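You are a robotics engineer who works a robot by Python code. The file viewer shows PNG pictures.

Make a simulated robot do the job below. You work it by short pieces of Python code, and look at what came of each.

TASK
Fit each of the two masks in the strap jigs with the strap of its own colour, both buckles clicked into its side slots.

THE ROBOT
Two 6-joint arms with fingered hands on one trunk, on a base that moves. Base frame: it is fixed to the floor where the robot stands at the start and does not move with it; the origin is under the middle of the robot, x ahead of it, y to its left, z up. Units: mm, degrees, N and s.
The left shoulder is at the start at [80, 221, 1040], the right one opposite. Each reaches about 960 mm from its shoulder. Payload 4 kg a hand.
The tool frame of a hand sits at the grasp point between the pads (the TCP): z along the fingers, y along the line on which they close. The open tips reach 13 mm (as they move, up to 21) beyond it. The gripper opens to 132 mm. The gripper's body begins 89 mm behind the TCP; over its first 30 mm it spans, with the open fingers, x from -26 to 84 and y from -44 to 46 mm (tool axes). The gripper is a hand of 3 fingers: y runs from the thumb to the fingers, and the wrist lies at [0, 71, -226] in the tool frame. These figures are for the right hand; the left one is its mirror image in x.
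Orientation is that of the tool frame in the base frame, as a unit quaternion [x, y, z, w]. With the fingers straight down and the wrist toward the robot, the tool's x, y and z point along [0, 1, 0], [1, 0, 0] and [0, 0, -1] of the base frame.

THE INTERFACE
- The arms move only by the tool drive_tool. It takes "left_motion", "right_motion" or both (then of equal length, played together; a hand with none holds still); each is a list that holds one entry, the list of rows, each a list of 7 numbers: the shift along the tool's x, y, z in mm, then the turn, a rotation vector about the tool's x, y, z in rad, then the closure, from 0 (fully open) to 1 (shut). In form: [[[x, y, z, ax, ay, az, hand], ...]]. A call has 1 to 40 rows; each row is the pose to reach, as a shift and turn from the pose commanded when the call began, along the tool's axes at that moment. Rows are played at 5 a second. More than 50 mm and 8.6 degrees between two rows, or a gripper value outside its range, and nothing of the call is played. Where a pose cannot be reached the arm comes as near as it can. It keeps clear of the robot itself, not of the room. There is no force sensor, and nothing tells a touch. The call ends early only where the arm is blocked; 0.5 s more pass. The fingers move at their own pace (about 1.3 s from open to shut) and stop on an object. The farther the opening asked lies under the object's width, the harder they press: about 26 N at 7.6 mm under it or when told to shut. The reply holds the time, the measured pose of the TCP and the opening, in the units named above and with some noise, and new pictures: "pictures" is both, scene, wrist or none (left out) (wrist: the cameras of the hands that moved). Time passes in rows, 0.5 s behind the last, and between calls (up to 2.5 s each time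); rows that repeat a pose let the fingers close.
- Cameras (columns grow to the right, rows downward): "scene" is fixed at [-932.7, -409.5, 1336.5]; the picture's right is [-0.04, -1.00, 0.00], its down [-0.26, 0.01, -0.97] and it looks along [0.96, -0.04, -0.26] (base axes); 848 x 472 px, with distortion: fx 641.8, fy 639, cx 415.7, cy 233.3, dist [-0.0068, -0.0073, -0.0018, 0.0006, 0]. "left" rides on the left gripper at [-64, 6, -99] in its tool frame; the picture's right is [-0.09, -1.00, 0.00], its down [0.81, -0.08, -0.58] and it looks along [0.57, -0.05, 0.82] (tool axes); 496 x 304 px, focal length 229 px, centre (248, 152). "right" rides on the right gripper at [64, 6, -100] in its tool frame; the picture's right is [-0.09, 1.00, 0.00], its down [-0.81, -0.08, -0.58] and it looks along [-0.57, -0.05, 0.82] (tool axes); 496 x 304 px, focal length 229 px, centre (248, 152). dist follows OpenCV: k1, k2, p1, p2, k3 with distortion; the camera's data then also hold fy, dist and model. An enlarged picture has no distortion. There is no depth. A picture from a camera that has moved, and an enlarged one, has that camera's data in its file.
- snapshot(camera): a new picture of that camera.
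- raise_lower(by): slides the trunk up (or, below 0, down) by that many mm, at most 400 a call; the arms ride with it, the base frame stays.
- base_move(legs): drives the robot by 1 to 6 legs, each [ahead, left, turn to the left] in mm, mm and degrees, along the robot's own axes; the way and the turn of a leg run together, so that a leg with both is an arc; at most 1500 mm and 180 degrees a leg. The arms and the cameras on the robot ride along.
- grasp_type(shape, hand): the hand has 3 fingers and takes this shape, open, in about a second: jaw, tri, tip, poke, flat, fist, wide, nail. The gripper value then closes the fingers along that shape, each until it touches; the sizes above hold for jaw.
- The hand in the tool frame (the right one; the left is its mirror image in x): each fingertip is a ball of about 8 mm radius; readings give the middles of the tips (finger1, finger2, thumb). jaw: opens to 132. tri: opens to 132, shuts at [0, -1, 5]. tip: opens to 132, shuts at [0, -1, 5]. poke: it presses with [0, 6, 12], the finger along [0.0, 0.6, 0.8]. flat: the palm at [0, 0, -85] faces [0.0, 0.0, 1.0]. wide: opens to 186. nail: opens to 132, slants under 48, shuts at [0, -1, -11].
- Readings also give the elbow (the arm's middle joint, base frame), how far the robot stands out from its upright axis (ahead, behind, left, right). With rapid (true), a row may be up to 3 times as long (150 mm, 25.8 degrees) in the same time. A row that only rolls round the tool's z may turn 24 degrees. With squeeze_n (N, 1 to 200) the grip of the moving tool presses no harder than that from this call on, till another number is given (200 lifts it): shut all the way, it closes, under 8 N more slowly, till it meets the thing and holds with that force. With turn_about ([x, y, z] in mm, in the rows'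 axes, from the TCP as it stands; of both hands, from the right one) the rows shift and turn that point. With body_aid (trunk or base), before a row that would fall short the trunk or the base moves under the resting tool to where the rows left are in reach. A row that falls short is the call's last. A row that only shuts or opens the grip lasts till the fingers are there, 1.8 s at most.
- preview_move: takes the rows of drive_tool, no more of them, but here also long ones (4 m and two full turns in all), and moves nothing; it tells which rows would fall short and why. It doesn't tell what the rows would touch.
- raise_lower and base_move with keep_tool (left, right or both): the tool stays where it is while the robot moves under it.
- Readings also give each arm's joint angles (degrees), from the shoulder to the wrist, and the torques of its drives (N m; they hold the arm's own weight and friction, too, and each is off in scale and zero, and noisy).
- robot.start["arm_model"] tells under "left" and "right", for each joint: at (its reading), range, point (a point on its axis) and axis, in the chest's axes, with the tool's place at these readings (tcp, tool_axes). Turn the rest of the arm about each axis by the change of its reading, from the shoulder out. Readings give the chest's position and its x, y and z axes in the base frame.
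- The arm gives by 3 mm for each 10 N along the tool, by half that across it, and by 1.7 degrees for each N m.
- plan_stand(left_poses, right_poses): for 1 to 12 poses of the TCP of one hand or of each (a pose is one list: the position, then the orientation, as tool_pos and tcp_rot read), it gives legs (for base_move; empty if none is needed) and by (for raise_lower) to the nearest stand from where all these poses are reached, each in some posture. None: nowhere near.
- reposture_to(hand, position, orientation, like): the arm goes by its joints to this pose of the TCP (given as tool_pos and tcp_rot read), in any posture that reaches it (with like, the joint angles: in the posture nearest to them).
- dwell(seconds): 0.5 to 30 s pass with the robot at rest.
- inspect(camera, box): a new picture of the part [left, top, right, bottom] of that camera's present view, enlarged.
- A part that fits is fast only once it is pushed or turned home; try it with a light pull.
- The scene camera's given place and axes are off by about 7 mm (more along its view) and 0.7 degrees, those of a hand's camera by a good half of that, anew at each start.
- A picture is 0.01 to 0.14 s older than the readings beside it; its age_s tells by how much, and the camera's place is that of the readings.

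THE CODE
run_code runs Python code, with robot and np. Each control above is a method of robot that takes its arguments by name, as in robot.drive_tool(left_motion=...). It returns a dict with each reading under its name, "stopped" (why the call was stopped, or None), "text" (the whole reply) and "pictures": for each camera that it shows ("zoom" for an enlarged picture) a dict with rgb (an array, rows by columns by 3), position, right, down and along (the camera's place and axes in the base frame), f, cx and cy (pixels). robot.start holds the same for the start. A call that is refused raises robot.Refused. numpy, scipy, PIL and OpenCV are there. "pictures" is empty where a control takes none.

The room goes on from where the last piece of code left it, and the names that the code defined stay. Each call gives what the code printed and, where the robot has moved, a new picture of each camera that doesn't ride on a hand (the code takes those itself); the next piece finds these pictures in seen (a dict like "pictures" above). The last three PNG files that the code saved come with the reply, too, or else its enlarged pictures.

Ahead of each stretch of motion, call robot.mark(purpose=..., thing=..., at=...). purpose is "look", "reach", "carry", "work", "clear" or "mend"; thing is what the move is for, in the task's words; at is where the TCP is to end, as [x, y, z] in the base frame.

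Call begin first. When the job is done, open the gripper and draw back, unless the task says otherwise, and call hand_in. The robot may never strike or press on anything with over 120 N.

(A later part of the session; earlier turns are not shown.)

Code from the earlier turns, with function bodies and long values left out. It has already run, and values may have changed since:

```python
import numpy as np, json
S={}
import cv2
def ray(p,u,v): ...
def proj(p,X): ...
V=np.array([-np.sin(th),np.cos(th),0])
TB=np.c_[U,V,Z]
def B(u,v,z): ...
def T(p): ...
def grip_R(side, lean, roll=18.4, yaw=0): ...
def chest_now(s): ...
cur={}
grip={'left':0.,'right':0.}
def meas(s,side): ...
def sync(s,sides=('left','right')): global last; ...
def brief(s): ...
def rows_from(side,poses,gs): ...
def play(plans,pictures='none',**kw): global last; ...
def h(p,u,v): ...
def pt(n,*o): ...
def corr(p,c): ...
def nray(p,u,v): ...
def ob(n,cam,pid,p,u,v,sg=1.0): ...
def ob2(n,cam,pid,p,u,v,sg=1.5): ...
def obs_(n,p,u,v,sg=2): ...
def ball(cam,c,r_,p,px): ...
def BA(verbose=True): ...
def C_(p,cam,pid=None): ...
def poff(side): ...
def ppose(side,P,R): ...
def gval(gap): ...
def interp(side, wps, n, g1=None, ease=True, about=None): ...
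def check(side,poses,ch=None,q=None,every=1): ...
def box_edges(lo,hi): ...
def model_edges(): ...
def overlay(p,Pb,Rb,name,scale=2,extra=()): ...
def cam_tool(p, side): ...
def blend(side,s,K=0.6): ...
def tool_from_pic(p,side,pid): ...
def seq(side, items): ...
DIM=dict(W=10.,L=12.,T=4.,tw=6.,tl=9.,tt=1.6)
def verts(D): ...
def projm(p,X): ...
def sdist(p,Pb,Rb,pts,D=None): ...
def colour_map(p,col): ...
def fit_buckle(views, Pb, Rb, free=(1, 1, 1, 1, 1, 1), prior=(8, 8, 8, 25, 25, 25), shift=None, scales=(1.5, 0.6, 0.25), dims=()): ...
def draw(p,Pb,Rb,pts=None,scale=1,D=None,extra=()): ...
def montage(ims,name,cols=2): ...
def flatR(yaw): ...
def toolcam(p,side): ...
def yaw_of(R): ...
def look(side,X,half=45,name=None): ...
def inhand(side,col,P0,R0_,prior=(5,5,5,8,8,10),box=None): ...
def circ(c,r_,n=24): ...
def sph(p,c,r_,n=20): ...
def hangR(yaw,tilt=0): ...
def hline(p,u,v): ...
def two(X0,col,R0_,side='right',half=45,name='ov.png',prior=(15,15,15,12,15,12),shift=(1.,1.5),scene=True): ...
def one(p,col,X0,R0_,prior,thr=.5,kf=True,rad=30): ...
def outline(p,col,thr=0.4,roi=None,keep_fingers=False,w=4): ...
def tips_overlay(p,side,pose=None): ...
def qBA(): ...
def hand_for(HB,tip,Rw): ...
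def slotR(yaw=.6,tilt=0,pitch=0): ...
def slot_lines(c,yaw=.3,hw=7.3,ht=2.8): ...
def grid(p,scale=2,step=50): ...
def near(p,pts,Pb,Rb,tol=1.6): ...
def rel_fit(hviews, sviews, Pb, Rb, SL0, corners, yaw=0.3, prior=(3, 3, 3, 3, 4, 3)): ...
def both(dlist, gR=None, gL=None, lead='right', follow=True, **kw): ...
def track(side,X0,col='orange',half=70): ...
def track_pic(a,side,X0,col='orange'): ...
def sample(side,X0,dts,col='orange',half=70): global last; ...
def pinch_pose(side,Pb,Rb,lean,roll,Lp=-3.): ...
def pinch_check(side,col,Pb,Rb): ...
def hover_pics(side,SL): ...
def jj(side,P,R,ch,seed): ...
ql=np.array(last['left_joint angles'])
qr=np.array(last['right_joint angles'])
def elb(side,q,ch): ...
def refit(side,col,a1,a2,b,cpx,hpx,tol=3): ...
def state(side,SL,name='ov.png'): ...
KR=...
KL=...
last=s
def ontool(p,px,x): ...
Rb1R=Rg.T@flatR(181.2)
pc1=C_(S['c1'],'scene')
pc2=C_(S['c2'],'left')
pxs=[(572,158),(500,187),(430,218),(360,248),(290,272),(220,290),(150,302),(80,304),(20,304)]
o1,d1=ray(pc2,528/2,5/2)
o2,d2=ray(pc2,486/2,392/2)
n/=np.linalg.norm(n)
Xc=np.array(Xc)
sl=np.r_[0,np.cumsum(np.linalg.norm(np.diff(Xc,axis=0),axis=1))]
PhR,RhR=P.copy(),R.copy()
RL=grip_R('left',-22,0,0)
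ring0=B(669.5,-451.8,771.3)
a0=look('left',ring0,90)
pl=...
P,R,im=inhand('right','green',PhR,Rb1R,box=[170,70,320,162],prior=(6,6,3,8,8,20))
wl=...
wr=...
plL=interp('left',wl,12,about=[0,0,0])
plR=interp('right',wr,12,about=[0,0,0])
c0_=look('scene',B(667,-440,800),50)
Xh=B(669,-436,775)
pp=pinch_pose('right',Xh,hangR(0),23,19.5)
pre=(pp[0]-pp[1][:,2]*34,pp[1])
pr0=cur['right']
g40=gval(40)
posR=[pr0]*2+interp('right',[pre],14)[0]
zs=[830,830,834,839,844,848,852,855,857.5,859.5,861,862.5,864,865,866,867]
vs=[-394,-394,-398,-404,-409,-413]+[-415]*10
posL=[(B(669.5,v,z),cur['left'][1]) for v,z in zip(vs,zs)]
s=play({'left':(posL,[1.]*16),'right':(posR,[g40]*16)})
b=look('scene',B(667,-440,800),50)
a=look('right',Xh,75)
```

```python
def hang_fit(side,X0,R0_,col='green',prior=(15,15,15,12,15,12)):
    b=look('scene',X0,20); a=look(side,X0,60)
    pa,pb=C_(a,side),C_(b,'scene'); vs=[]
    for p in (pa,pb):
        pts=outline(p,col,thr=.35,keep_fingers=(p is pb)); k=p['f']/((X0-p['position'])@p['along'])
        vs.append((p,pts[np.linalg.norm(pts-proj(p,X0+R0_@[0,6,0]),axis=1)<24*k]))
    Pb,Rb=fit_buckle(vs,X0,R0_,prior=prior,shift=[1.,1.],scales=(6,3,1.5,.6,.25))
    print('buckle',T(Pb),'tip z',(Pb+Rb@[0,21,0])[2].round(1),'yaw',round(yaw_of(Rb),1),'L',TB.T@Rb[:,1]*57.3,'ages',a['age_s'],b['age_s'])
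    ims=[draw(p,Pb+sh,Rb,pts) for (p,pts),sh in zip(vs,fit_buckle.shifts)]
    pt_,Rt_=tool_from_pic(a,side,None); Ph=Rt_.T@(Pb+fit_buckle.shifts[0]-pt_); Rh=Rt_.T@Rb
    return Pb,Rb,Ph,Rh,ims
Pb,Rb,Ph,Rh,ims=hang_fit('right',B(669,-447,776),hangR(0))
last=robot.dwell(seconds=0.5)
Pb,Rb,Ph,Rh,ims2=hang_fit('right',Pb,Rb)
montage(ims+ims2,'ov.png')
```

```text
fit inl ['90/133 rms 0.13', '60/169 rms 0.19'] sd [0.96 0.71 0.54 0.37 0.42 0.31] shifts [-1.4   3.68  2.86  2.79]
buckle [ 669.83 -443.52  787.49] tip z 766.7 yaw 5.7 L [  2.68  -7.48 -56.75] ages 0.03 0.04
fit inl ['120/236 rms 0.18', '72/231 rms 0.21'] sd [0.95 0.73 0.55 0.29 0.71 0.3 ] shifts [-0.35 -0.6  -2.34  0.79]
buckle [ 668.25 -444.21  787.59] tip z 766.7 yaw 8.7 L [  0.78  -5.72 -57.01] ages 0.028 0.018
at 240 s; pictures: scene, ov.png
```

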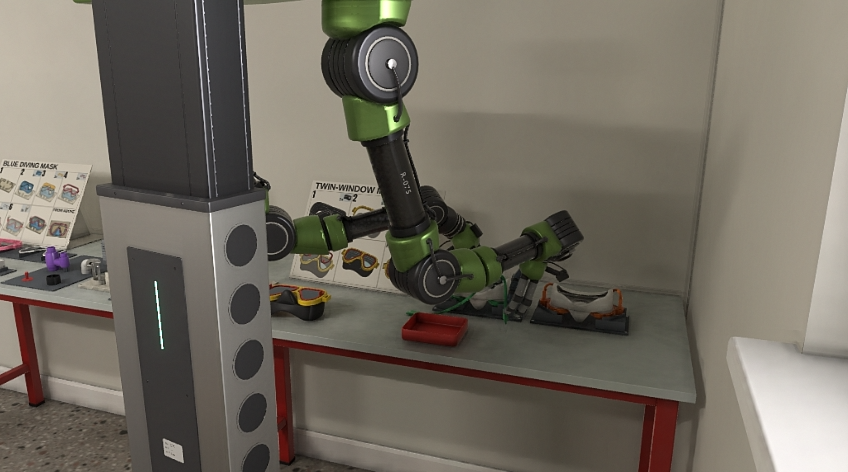

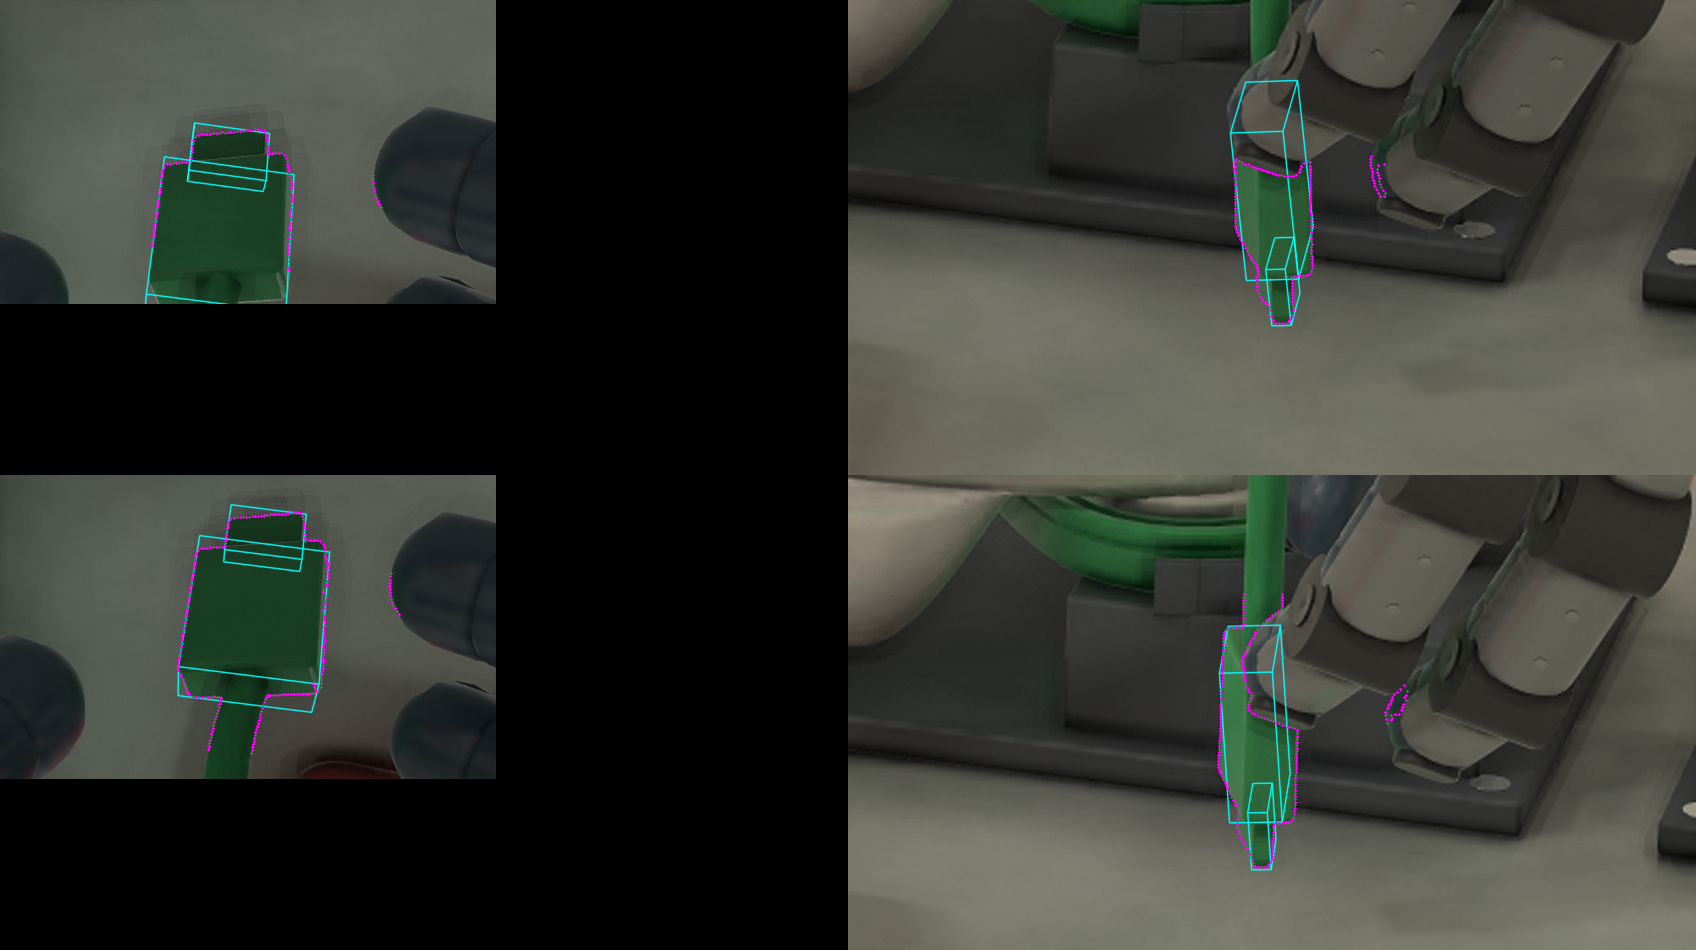

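```python
Pb,Rb,Ph,Rh,ims=hang_fit('right',B(668,-444,787.5),hangR(21),prior=(15,15,15,8,20,8))
Pb2,Rb2,Ph2,Rh2,ims2=hang_fit('right',Pb,Rb,prior=(15,15,15,8,20,8))
montage(ims+ims2,'ov.png')
S['c1']=look('scene',B(669,-340,810),75,'c1.png')
print(T(cur['left'][0]))
```

```text
fit inl ['187/241 rms 0.06', '139/246 rms 0.06'] sd [0.93 0.66 0.53 0.21 0.25 0.22] shifts [0.03 0.37 0.63 0.05]
buckle [ 668.57 -444.37  785.65] tip z 764.7 yaw 23.4 L [  0.65  -1.91 -57.26] ages 0.028 0.039
fit inl ['179/229 rms 0.07', '140/240 rms 0.06'] sd [0.92 0.67 0.53 0.21 0.25 0.22] shifts [ 0.06  0.37  0.7  -0.01]
buckle [ 668.6  -444.3   785.58] tip z 764.6 yaw 23.4 L [  0.67  -1.85 -57.27] ages 0.028 0.039
[ 670.08 -414.32  867.2 ]
at 240 s; pictures: ov.png, c1.png
```

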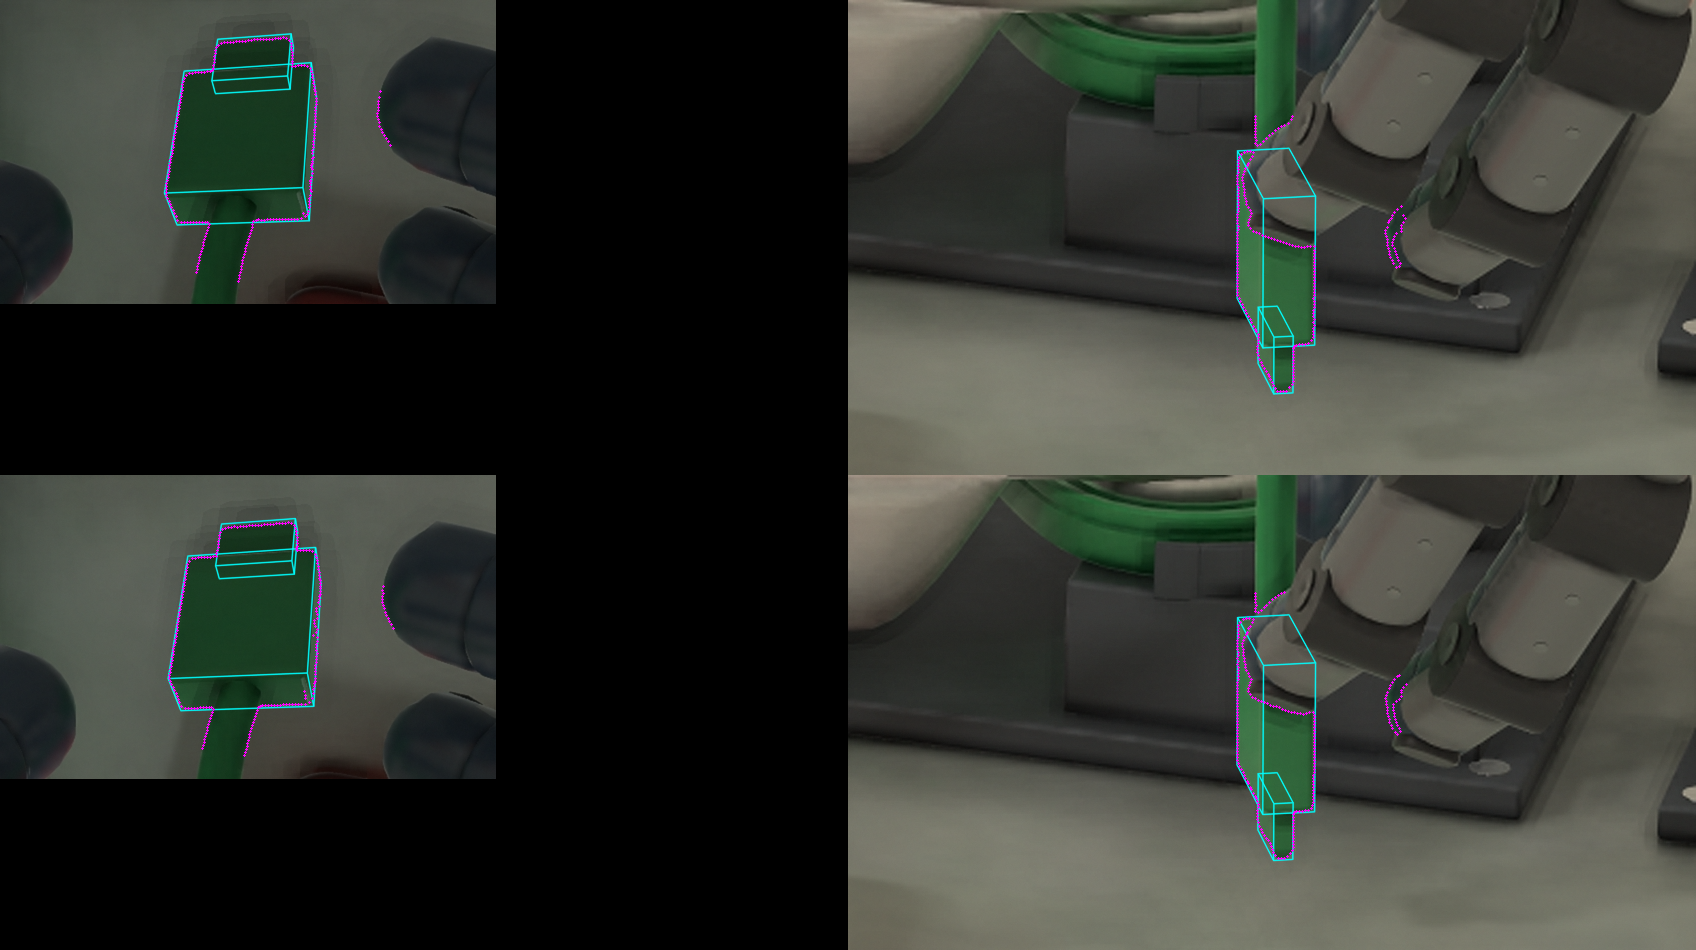

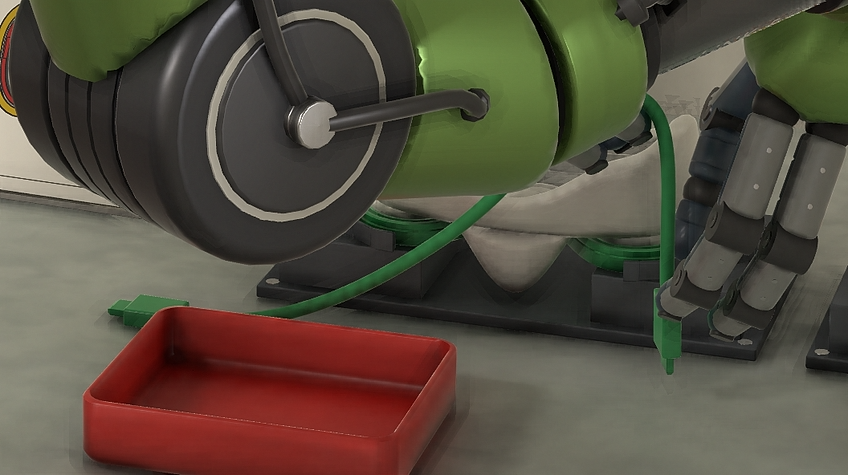

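```python
def hand_pts(side,gap):
    sx=1 if side=='right' else -1; o=[]
    for x,sg in ((12,1),(-12,1),(0,-1)):
        ch=np.array([[x,sg*(gap/2+8),4.5],[x,sg*(gap/2+22),-12],[x,sg*(gap*.27+42),-45],[x,sg*35,-89]])
        for a_,b_ in zip(ch[:-1],ch[1:]):
            o+=[(a_+(b_-a_)*t,11) for t in np.linspace(0,1,5)]
    for x in (-14,10):
        for y in (-32,0,34):
            for z in (-98,-115,-140): o.append((np.array([sx*x,y,z]),13))
    for y in (-15,6,27): o.append((np.array([sx*68,y,-106]),18))
    return np.array([p for p,r in o]),np.array([r for p,r in o])
def hclear(pl,gl,pr,gr):
    A,ra=hand_pts('left',gl); Bq,rb=hand_pts('right',gr); A=pl[0]+A@pl[1].T; Bq=pr[0]+Bq@pr[1].T
    D=np.linalg.norm(A[:,None]-Bq[None],axis=2)-ra[:,None]-rb[None]; i,j=np.unravel_index(D.argmin(),D.shape); return round(D.min(),1),T(A[i]).round(),T(Bq[j]).round()
pc,Rc_=cur['right']; Pbw,Rbw=pc+Rc_@Ph2,Rc_@Rh2; print(T(Pbw),yaw_of(Rbw))
print('now',hclear(cur['left'],0,cur['right'],40))
for yw in (23,18,12):
    pp=pinch_pose('right',Pbw,hangR(yw),23,19.5); W_,r_=hand_pts('right',34); Wp=np.array([T(x) for x in pp[0]+W_@pp[1].T])
    low=Wp[Wp[:,2]<850]; print(yw,hclear(cur['left'],0,pp,34),'max u below 850',(low[:,0].max()+11).round(),'min z',(Wp[:,2]-r_).min().round()); check('right',[pp])
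```

```text
[ 667.57 -443.48  785.88] 23.40324959429352
now (np.float64(33.3), array([ 678., -417.,  864.]), array([ 716., -452.,  844.]))
23 (np.float64(23.8), array([ 682., -415.,  867.]), array([ 716., -438.,  848.])) max u below 850 728.0 min z 768.0
right q min [ 24.  19.  75.  52. -97. 117.   0.] max [ 24.  19.  75.  52. -97. 117.   0.] end [ 24.  19.  75.  52. -97. 117.   0.]
18 (np.float64(26.3), array([ 682., -415.,  867.]), array([ 716., -443.,  848.])) max u below 850 729.0 min z 768.0
right q min [ 25.  17.  77.  52. -94. 120.   0.] max [ 25.  17.  77.  52. -94. 120.   0.] end [ 25.  17.  77.  52. -94. 120.   0.]
12 (np.float64(28.9), array([ 662., -427.,  871.]), array([ 672., -476.,  886.])) max u below 850 730.0 min z 768.0
right q min [ 25.  15.  80.  51. -91. 124.   0.] max [ 25.  15.  80.  51. -91. 124.   0.] end [ 25.  15.  80.  51. -91. 124.   0.]
at 240 s; pictures: none, as the robot has not moved
```

```python
pp=pinch_pose('right',Pbw,Rbw,23,19.5)
robot.mark(purpose='reach',thing='green strap, hanging right buckle',at=pp[0].tolist())
pl=interp('right',[(pp[0]-pp[1][:,2]*14,pp[1]),pp],8,gval(34)); check('right',pl[0])
s=play({'right':pl}); print(s['time_s'],s['right_finger_gap'],s['right_fingertips']); blend('right',s,.4)
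Ph,Rh,ims=pinch_check('right','green',Pbw,Rbw); montage(ims,'ov.png')
```

```text
right q min [ 24.  12.  77.  50. -98. 116.   0.] max [ 26.  18.  88.  51. -87. 133.   0.] end [ 24.  18.  77.  51. -97. 116.   0.]
right err [-1.38  0.14  0.46] 0.27 deg
241.8 35.1 [[12.3, 25.0, 4.6], [-11.9, 25.3, 6.6], [-0.7, -25.9, 4.0]]
fit inl ['149/207 rms 0.08'] sd [0.08 0.31 0.45 0.59 0.88 0.27] shifts [-0. -0.]
pinch in buckle frame [-1.9  -4.35 -1.51] buckle [ 668.23 -441.25  784.71] yaw 24.014382156112653 L [  1.59  -0.97 -56.97]
at 242 s; pictures: scene, ov.png
```

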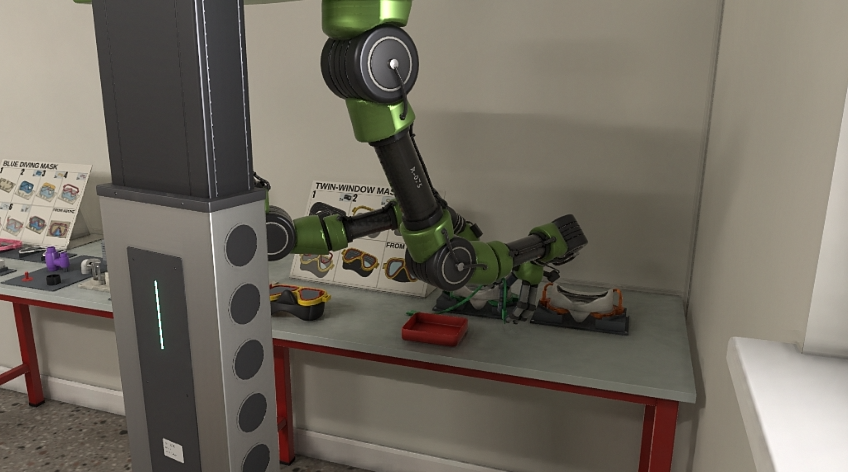

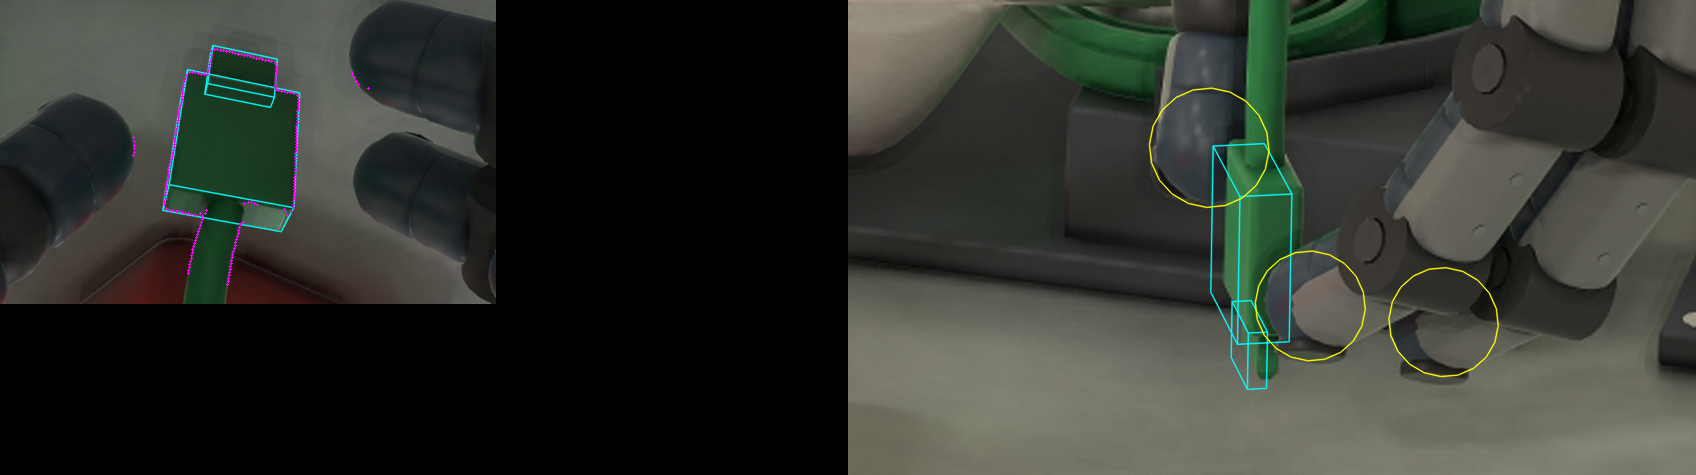

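```python
Pb,Rb,Ph3,Rh3,ims=hang_fit('right',B(668.6,-444.3,785.6),hangR(23.4),prior=(15,15,15,8,20,8))
print('pinch in buckle frame (hand view, joint depth)',Rh3.T@(poff('right')-Ph3))
a=look('right',Pb,41); pa=toolcam(a,'right'); pts=outline(pa,'green',thr=.35,keep_fingers=True); pts=near(pa,pts,Ph3,Rh3,1.2)
Ph4,Rh4=fit_buckle([(pa,pts)],Ph3,Rh3,prior=(8,8,8,5,5,6),scales=(1.5,.6,.25)); print('hand only',Rh4.T@(poff('right')-Ph4))
pt_,Rt_=tool_from_pic(a,'right',None); print(T(pt_),T(cur['right'][0]),T(np.array(last['right_tool_pos'])))
montage([draw(pa,Ph4,Rh4,pts,2),ims[1]],'ov.png')
```

```text
fit inl ['189/241 rms 0.09', '136/183 rms 0.10'] sd [0.94 0.68 0.5  0.17 0.25 0.22] shifts [-0.15  0.23  1.58 -0.81]
buckle [ 668.88 -441.33  784.73] tip z 763.7 yaw 23.1 L [  1.72  -0.49 -57.27] ages 0.031 0.042
pinch in buckle frame (hand view, joint depth) [-1.94 -4.01 -1.08]
fit inl ['232/243 rms 0.08'] sd [0.08 0.29 0.41 0.97 0.85 0.28] shifts [ 0. -0.]
hand only [-1.94 -4.14 -1.15]
[ 671.96 -448.36  790.86] [ 671.54 -448.8   791.02] [ 670.71 -448.71  791.3 ]
at 242 s; pictures: ov.png
```

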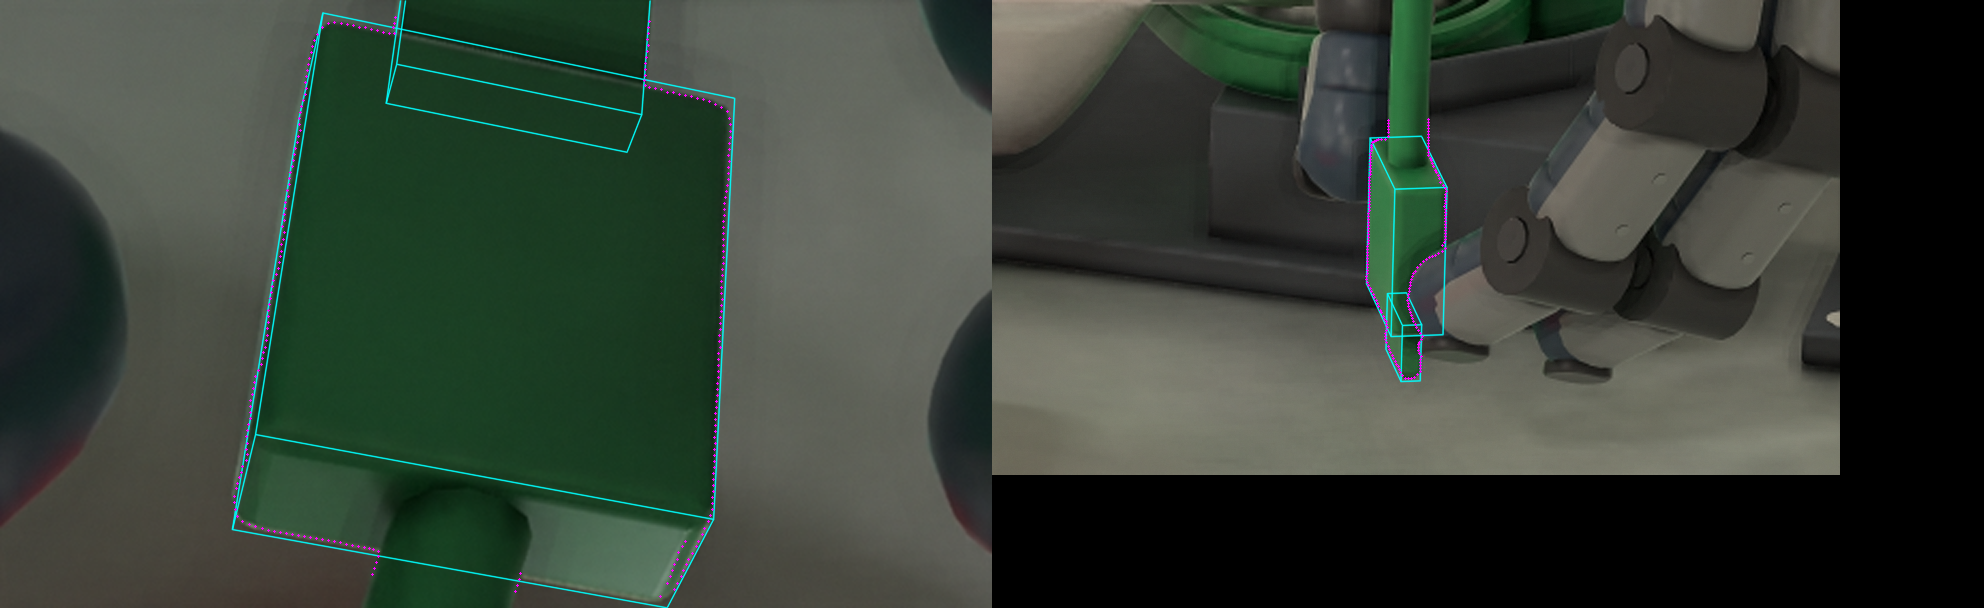

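```python
p0,R0_=cur['right']; p1=p0+Rb[:,0]*1.6
s=play({'right':([(p1,R0_)]*3,[grip['right'],1.,1.])},squeeze_n=10); print(s['time_s'],s['right_finger_gap'],s['right_fingertips'])
s=robot.dwell(seconds=1.0); last=s; print(s['time_s'],s['right_finger_gap'],s['right_fingertips'])
b=look('scene',Pb,22); a=look('right',Pb,60)
montage([cv2.resize(a['rgb'],None,fx=1.56,fy=1.56),b['rgb']],'ov.png')
```

```text
right err [0.05 0.59 0.34] 0.16 deg
243.7 12.0 [[12.2, 5.7, 4.7], [-12.7, 17.3, 4.6], [0.2, -16.7, 4.4]]
244.8 10.4 [[12.6, -3.3, 1.7], [-12.7, 17.3, 4.6], [0.2, -13.9, 1.9]]
at 245 s; pictures: scene, ov.png
```

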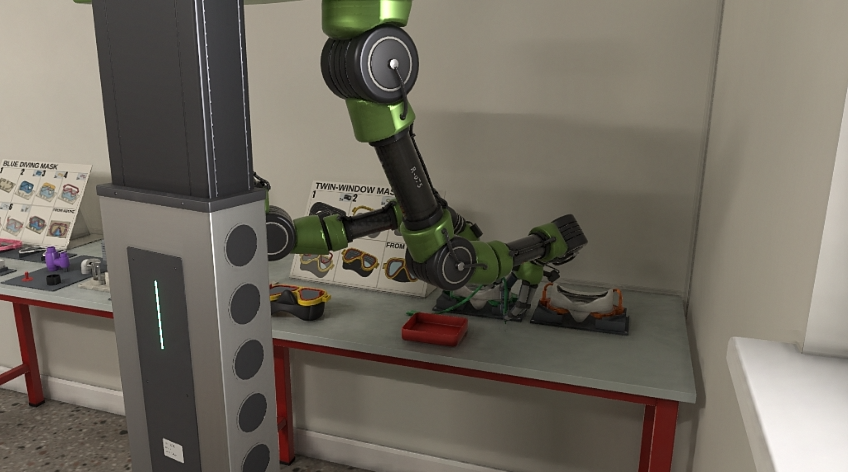

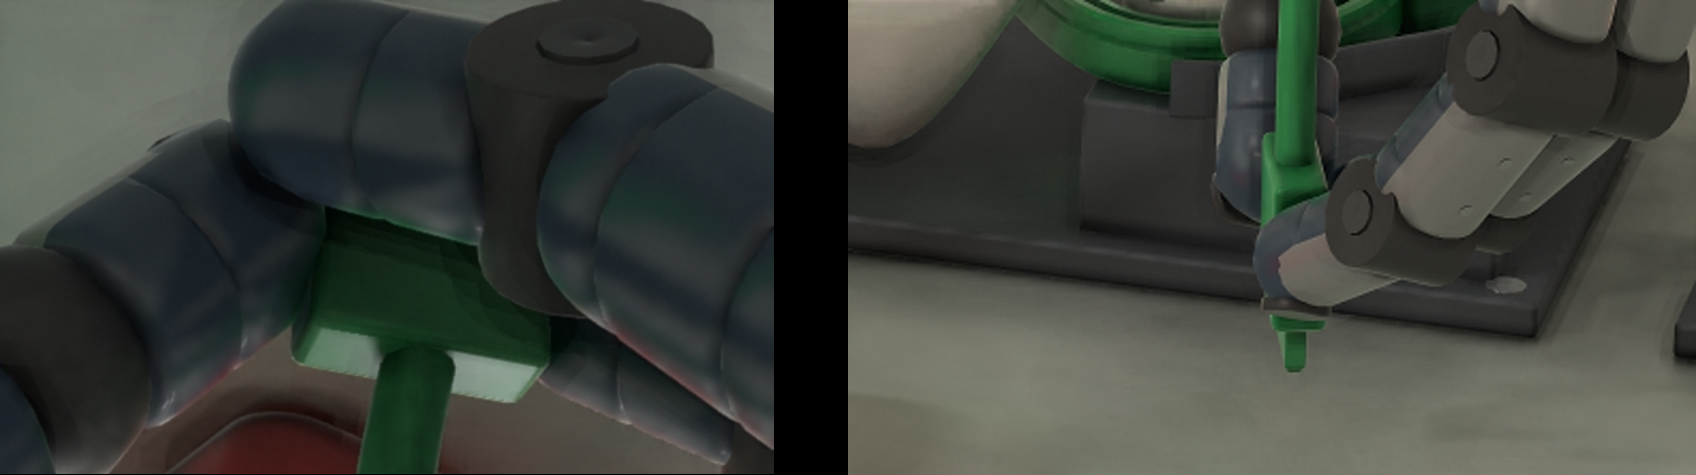

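```python
blend('left',last,.5); blend('right',last,.4)
pL,RL=cur['left']; pR,RR=cur['right']
Xl=B(683,-205,778); ppl=pinch_pose('left',Xl,hangR(0),25,18.5); preL=(ppl[0]-ppl[1][:,2]*42+V*10,ppl[1])
RH=grip_R('right',12,19.5,0)
pL1=interp('left',[(pL-RL[:,2]*35+V*15,RL),(B(678,-290,885),grip_R('left',-32,9,0)),preL],16)[0]
wr=[ppose('right',B(668,-425,860),grip_R('right',-18,19.5,12)),ppose('right',B(672,-350,975),grip_R('right',-3,19.5,2)),ppose('right',B(683,-240,1068),RH)]
pR1=interp('right',wr,19)[0]
zs=[1072,1075,1077.5,1079.5,1081.5,1083,1084.5,1086,1087.5,1089]
posR=[cur['right']]*5+pR1+[ppose('right',B(683,-238,z),RH) for z in zs]
posL=[cur['left']]*2+pL1; posL+=[posL[-1]]*(len(posR)-len(posL)); gL=[gval(50)]*10+[gval(40)]*(len(posL)-10)
check('left',posL); check('right',posR); print(len(posR),[hclear(a_,50,b_,20)[0] for a_,b_ in zip(posL,posR)])
pv=robot.preview_move(left_motion=[rows_from('left',posL,gL)],right_motion=[rows_from('right',posR,[1.]*len(posR))]); print(pv['text'][:600])
```

```text
left q min [ -46.   -3.   83.  -20.  -59. -158.    0.] max [ -23.   19.  108.    7.  -51. -105.    0.] end [ -23.   -3.  107.    7.  -51. -158.    0.]
right q min [ -22.   10.   77.   -5. -115.  116.    0.] max [ 24.  26. 128.  51. -96. 165.   6.] end [ -22.   26.  128.   -5. -115.  165.    6.]
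34 [np.float64(5.6), np.float64(5.6), np.float64(14.5), np.float64(26.2), np.float64(37.1), np.float64(49.4), np.float64(57.6), np.float64(70.2), np.float64(86.4), np.float64(101.3), np.float64(114.1), np.float64(127.9), np.float64(141.3), np.float64(154.8), np.float64(162.1), np.float64(164.4), np.float64(165.4), np.float64(164.9), np.float64(156.6), np.float64(148.0), np.float64(141.1), np.float64(135.9), np.float64(132.4), np.float64(130.2), np.float64(131.8), np.float64(134.0), np.float64(135.8), np.float64(137.4), np.float64(138.9), np.float64(140.0), np.float64(141.2), np.float64(142.3), np.float64(143.5), np.float64(144.6)]
right hand would fall short: row 32, 33, 34 (row 32: joint 5 at its end (1 is at the shoulder); short by 3.0 mm and 0.0 degrees; the last pose is in reach with the trunk moved by 50.0 mm; with body_aid the robot looks for a place from which the rows are in reach)
left fingertips at the last pose, as now bent (base frame): [[581.0, -401.0, 810.0], [566.0, -417.0, 821.0], [579.0, -412.0, 819.0]]
right fingertips at the last pose, as now bent (base frame): [[553.0, -487.0, 1093.0], [534.0, -464.0, 1087.0], [565.0, -476.0, 1090.0]]
at 245 s; pictures: scene
```

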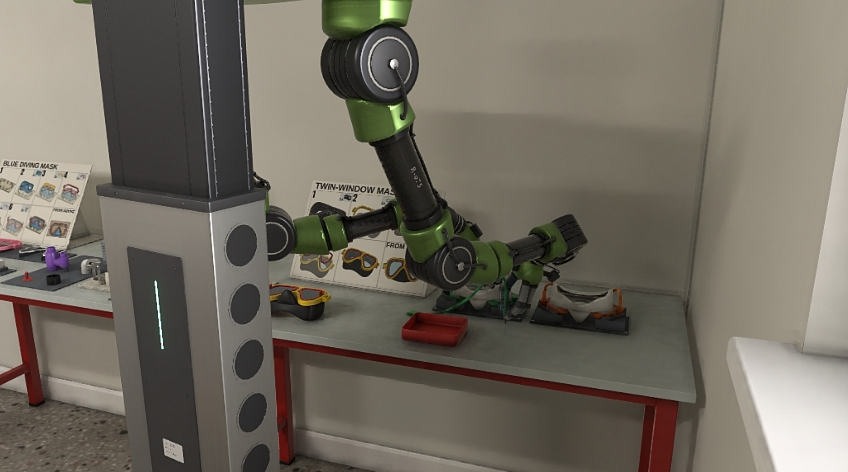

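```python
c,Rc=chest_now(last)
for dz in (0,35,45,60):
    ch=(c+[0,0,dz],Rc)
    print(dz,'R high',jj('right',*ppose('right',B(683,-238,1095),RH),ch,qr)[0].round(),'gR',[jj('right',*KR[k],ch,qr)[0][[3,6]].round() for k in ('gR','gR+8')],'L',[jj('left',*KL[k],ch,ql)[0][[3,6]].round() for k in ('pinch','gL','gL-8')])
```

```text
0 R high [ -22.   26.    0.  128.   -5. -115.  164.] gR [array([ 63., 133.]), array([ 57., 126.])] L [array([  96., -152.]), array([  78., -156.]), array([  76., -170.])]
35 R high [ -22.   22.    0.  127.   -4. -112.  165.] gR [array([ 56., 128.]), array([ 49., 120.])] L [array([  90., -152.]), array([  72., -157.]), array([  69., -173.])]
45 R high [ -22.   21.    0.  127.   -4. -110.  165.] gR [array([ 53., 126.]), array([ 46., 118.])] L [array([  88., -153.]), array([  70., -157.]), array([  67., -174.])]
60 R high [ -22.   19.    0.  126.   -4. -108.  165.] gR [array([ 49., 123.]), array([ 40., 115.])] L [array([  85., -153.]), array([  67., -157.]), array([  64., -175.])]
at 245 s; pictures: none, as the robot has not moved
```

```python
robot.mark(purpose='carry',thing='green strap: lift it until the left buckle hangs',at=posR[-1][0].tolist())
s=robot.raise_lower(by=35,keep_tool='both'); last=s; print(s['stopped'],s['chest position'])
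for sd in ('left','right'): print(sd,T(meas(s,sd)[0]-cur[sd][0]))
sync(s)
pL,RL=cur['left']
pL1=interp('left',[(pL-RL[:,2]*35+V*15,RL),(B(678,-290,885),grip_R('left',-32,9,0)),preL],16)[0]
pR1=interp('right',wr,19)[0]
posR=[cur['right']]*5+pR1+[ppose('right',B(683,-238,z),RH) for z in zs]
posL=[cur['left']]*1+pL1; posL+=[posL[-1]]*(len(posR)-len(posL)); gL=[gval(26),gval(30),gval(40)]+[gval(40)]*(len(posL)-3)
check('left',posL); check('right',posR)
s=play({'left':(posL,gL),'right':(posR,[1.]*len(posR))}); brief(s); blend('left',s,.5); blend('right',s,.5)
b=look('scene',B(683,-215,800),40); a=look('left',Xl,75); a2=look('right',cur['right'][0],60)
montage([b['rgb'],a['rgb'],look('scene',B(683,-230,1080),40)['rgb'],a2['rgb']],'ov.png')
```

```text
None [165.4, -135.9, 1382.9]
left [0.72 0.08 0.3 ]
right [ 0.48  0.31 -0.1 ]
left q min [ -46.   -4.   79.  -21.  -54. -159.    0.] max [ -23.   19.  103.    8.  -46. -103.    0.] end [ -23.   -4.  102.    8.  -46. -159.    0.]
right q min [ -22.    8.   70.   -5. -111.  112.    0.] max [ 24.  22. 127.  51. -92. 165.   0.] end [ -22.   22.  127.   -5. -111.  165.    0.]
left err [-0.49 -1.12 -0.96] 0.15 deg
right err [ 0.38  2.4  -1.08] 0.55 deg
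left uvz [ 684.41 -171.39  819.6 ] gap 38.7 q [-23.2, -4.0, 0.0, 101.8, 7.6, -45.3, -159.2] tips [[-12.3, 28.4, 5.6], [12.3, 28.7, 5.0], [-0.1, -29.0, 4.1]]
right uvz [ 685.39 -240.24 1093.3 ] gap 8.1 q [-21.9, 21.5, 0.0, 126.9, -4.8, -111.2, 164.6] tips [[12.6, -3.3, 1.7], [-11.8, 16.8, 6.5], [0.4, -13.0, 2.8]]
t 254.8 stopped None base [158.9, -129.3, -31.3] chest [165.5, -133.1, 1384.4]
at 255 s; pictures: scene, ov.png
```

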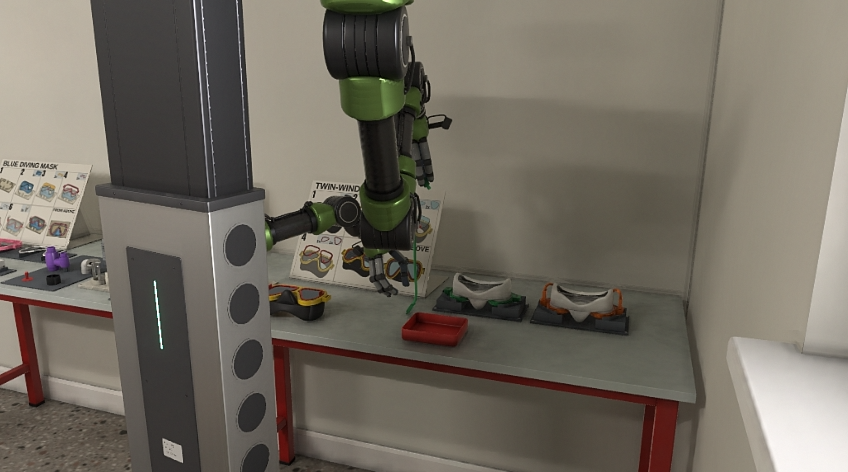

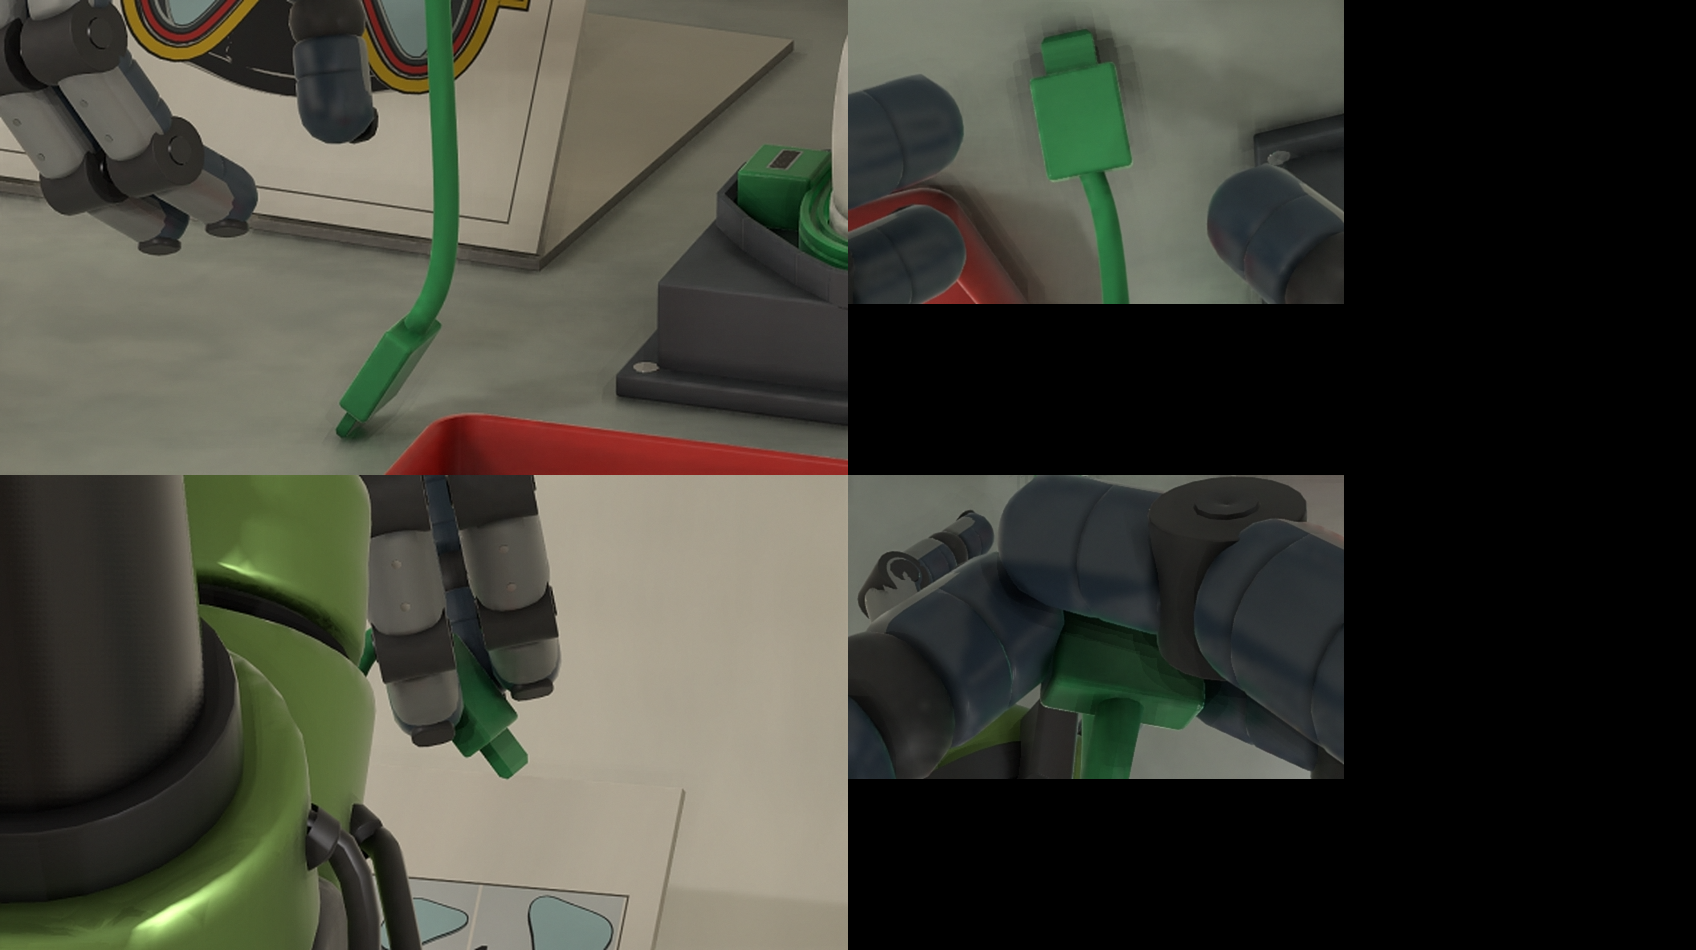

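```python
pR,RR=cur['right']
dz=[1.5,3,4.3,5.4,6.3,7.1,7.8,8.5,9.2,10,11,12,13]; dv=[2,5,8,11,13,14.5,15.5,16,16,16,16,16,16]
posR=[(pR+B(-2*v/16,v,z),RR) for v,z in zip(dv,dz)]; check('right',posR)
s=play({'right':(posR,[1.]*13)}); brief(s)
Pb,Rb,Ph,Rh,ims=hang_fit('left',B(680,-205,776),hangR(0),prior=(15,15,15,10,25,10))
montage(ims,'ov.png')
```

```text
right q min [ -24.   22.  126.   -6. -113.  165.    0.] max [ -22.   23.  127.   -5. -111.  166.    0.] end [ -24.   23.  127.   -6. -113.  166.    0.]
right err [ 0.94  1.35 -2.44] 0.26 deg
left uvz [ 684.67 -171.51  820.  ] gap 38.7 q [-23.2, -4.0, 0.0, 101.8, 7.7, -45.3, -159.2] tips [[-12.3, 28.4, 5.6], [12.3, 28.7, 5.0], [-0.1, -29.0, 4.1]]
right uvz [ 684.14 -224.09 1104.4 ] gap 8.1 q [-24.3, 23.4, 0.0, 126.9, -6.4, -113.2, 165.8] tips [[12.6, -3.3, 1.7], [-11.5, 15.6, 5.1], [0.4, -13.0, 2.8]]
t 257.8 stopped None base [158.9, -129.3, -31.3] chest [165.7, -133.0, 1384.4]
fit inl ['119/188 rms 0.20', '126/173 rms 0.22'] sd [0.92 0.75 0.61 0.24 0.3  0.35] shifts [ 0.   -0.84 -1.3  -1.87]
buckle [ 677.61 -198.81  774.51] tip z 753.5 yaw 17.3 L [  0.77   0.49 -57.29] ages 0.043 0.042
at 258 s; pictures: scene, ov.png
```

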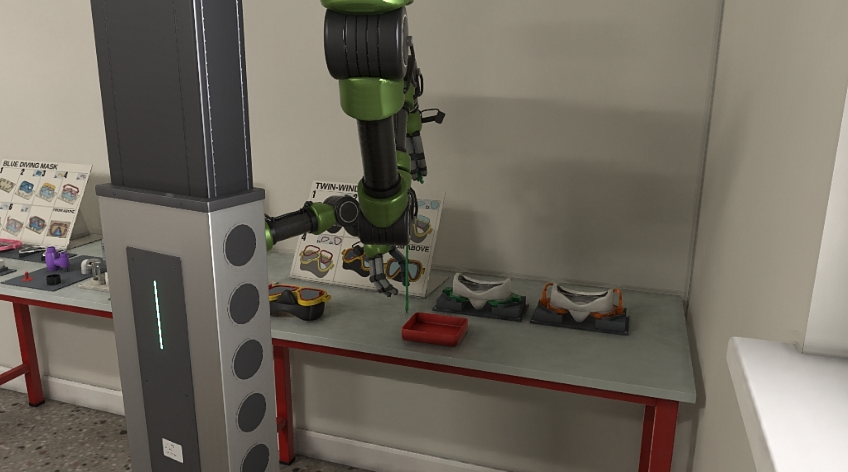

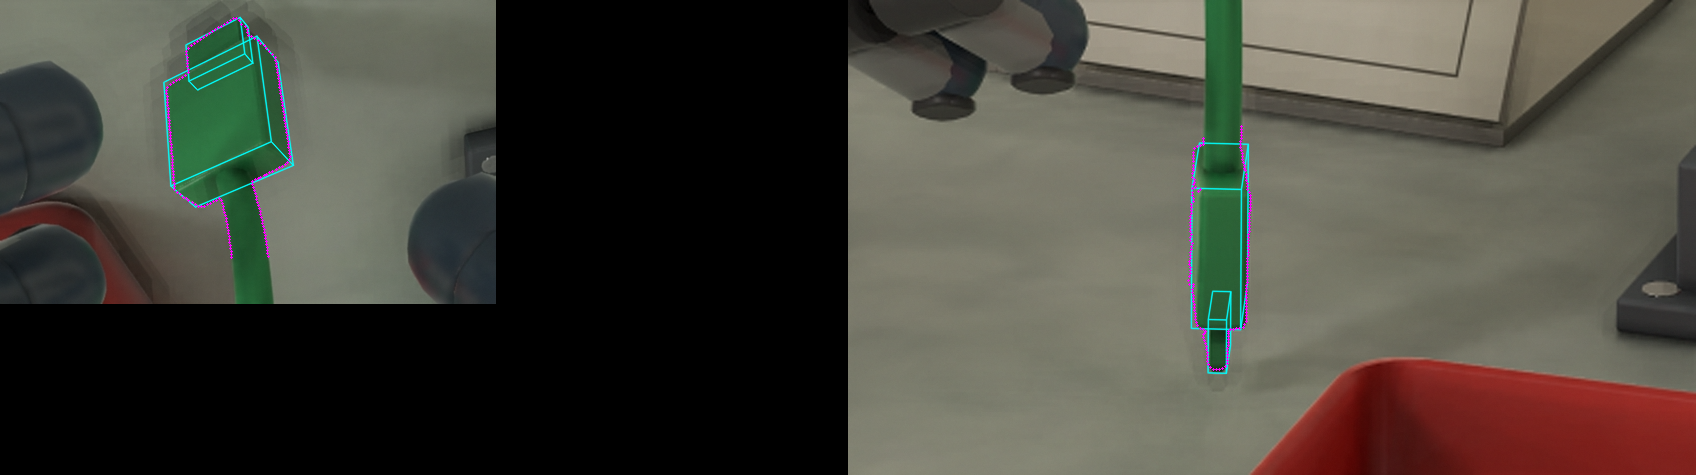

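```python
DIM0=dict(DIM); print(DIM0)
DIM.update(W=DIM0['W']-.1,L=DIM0['L']-.1,T=DIM0['T']-.1,tw=DIM0['tw']-.1,tt=DIM0['tt']-.05)
Pb,Rb,Ph,Rh,ims=hang_fit('left',Pb,Rb,prior=(15,15,15,10,25,10))
last=robot.dwell(seconds=0.55)
Pb2,Rb2,Ph2,Rh2,ims2=hang_fit('left',Pb,Rb,prior=(15,15,15,10,25,10))
montage(ims+ims2,'ov.png')
```

```text
{'W': 9.88, 'L': 11.82, 'T': 3.9, 'tw': 5.97, 'tl': 9.07, 'tt': 1.45}
fit inl ['112/173 rms 0.16', '122/170 rms 0.19'] sd [0.91 0.75 0.59 0.22 0.28 0.32] shifts [ 0.01 -0.7  -0.95 -1.48]
buckle [ 677.74 -198.35  774.78] tip z 753.8 yaw 16.1 L [  0.61   0.39 -57.3 ] ages 0.043 0.042
fit inl ['118/170 rms 0.14', '127/175 rms 0.19'] sd [0.9  0.74 0.57 0.23 0.27 0.29] shifts [-0.06 -0.58 -0.56 -1.09]
buckle [ 678.15 -198.47  774.94] tip z 753.9 yaw 17.2 L [  0.46   0.84 -57.29] ages 0.013 0.044
at 259 s; pictures: scene, ov.png
```

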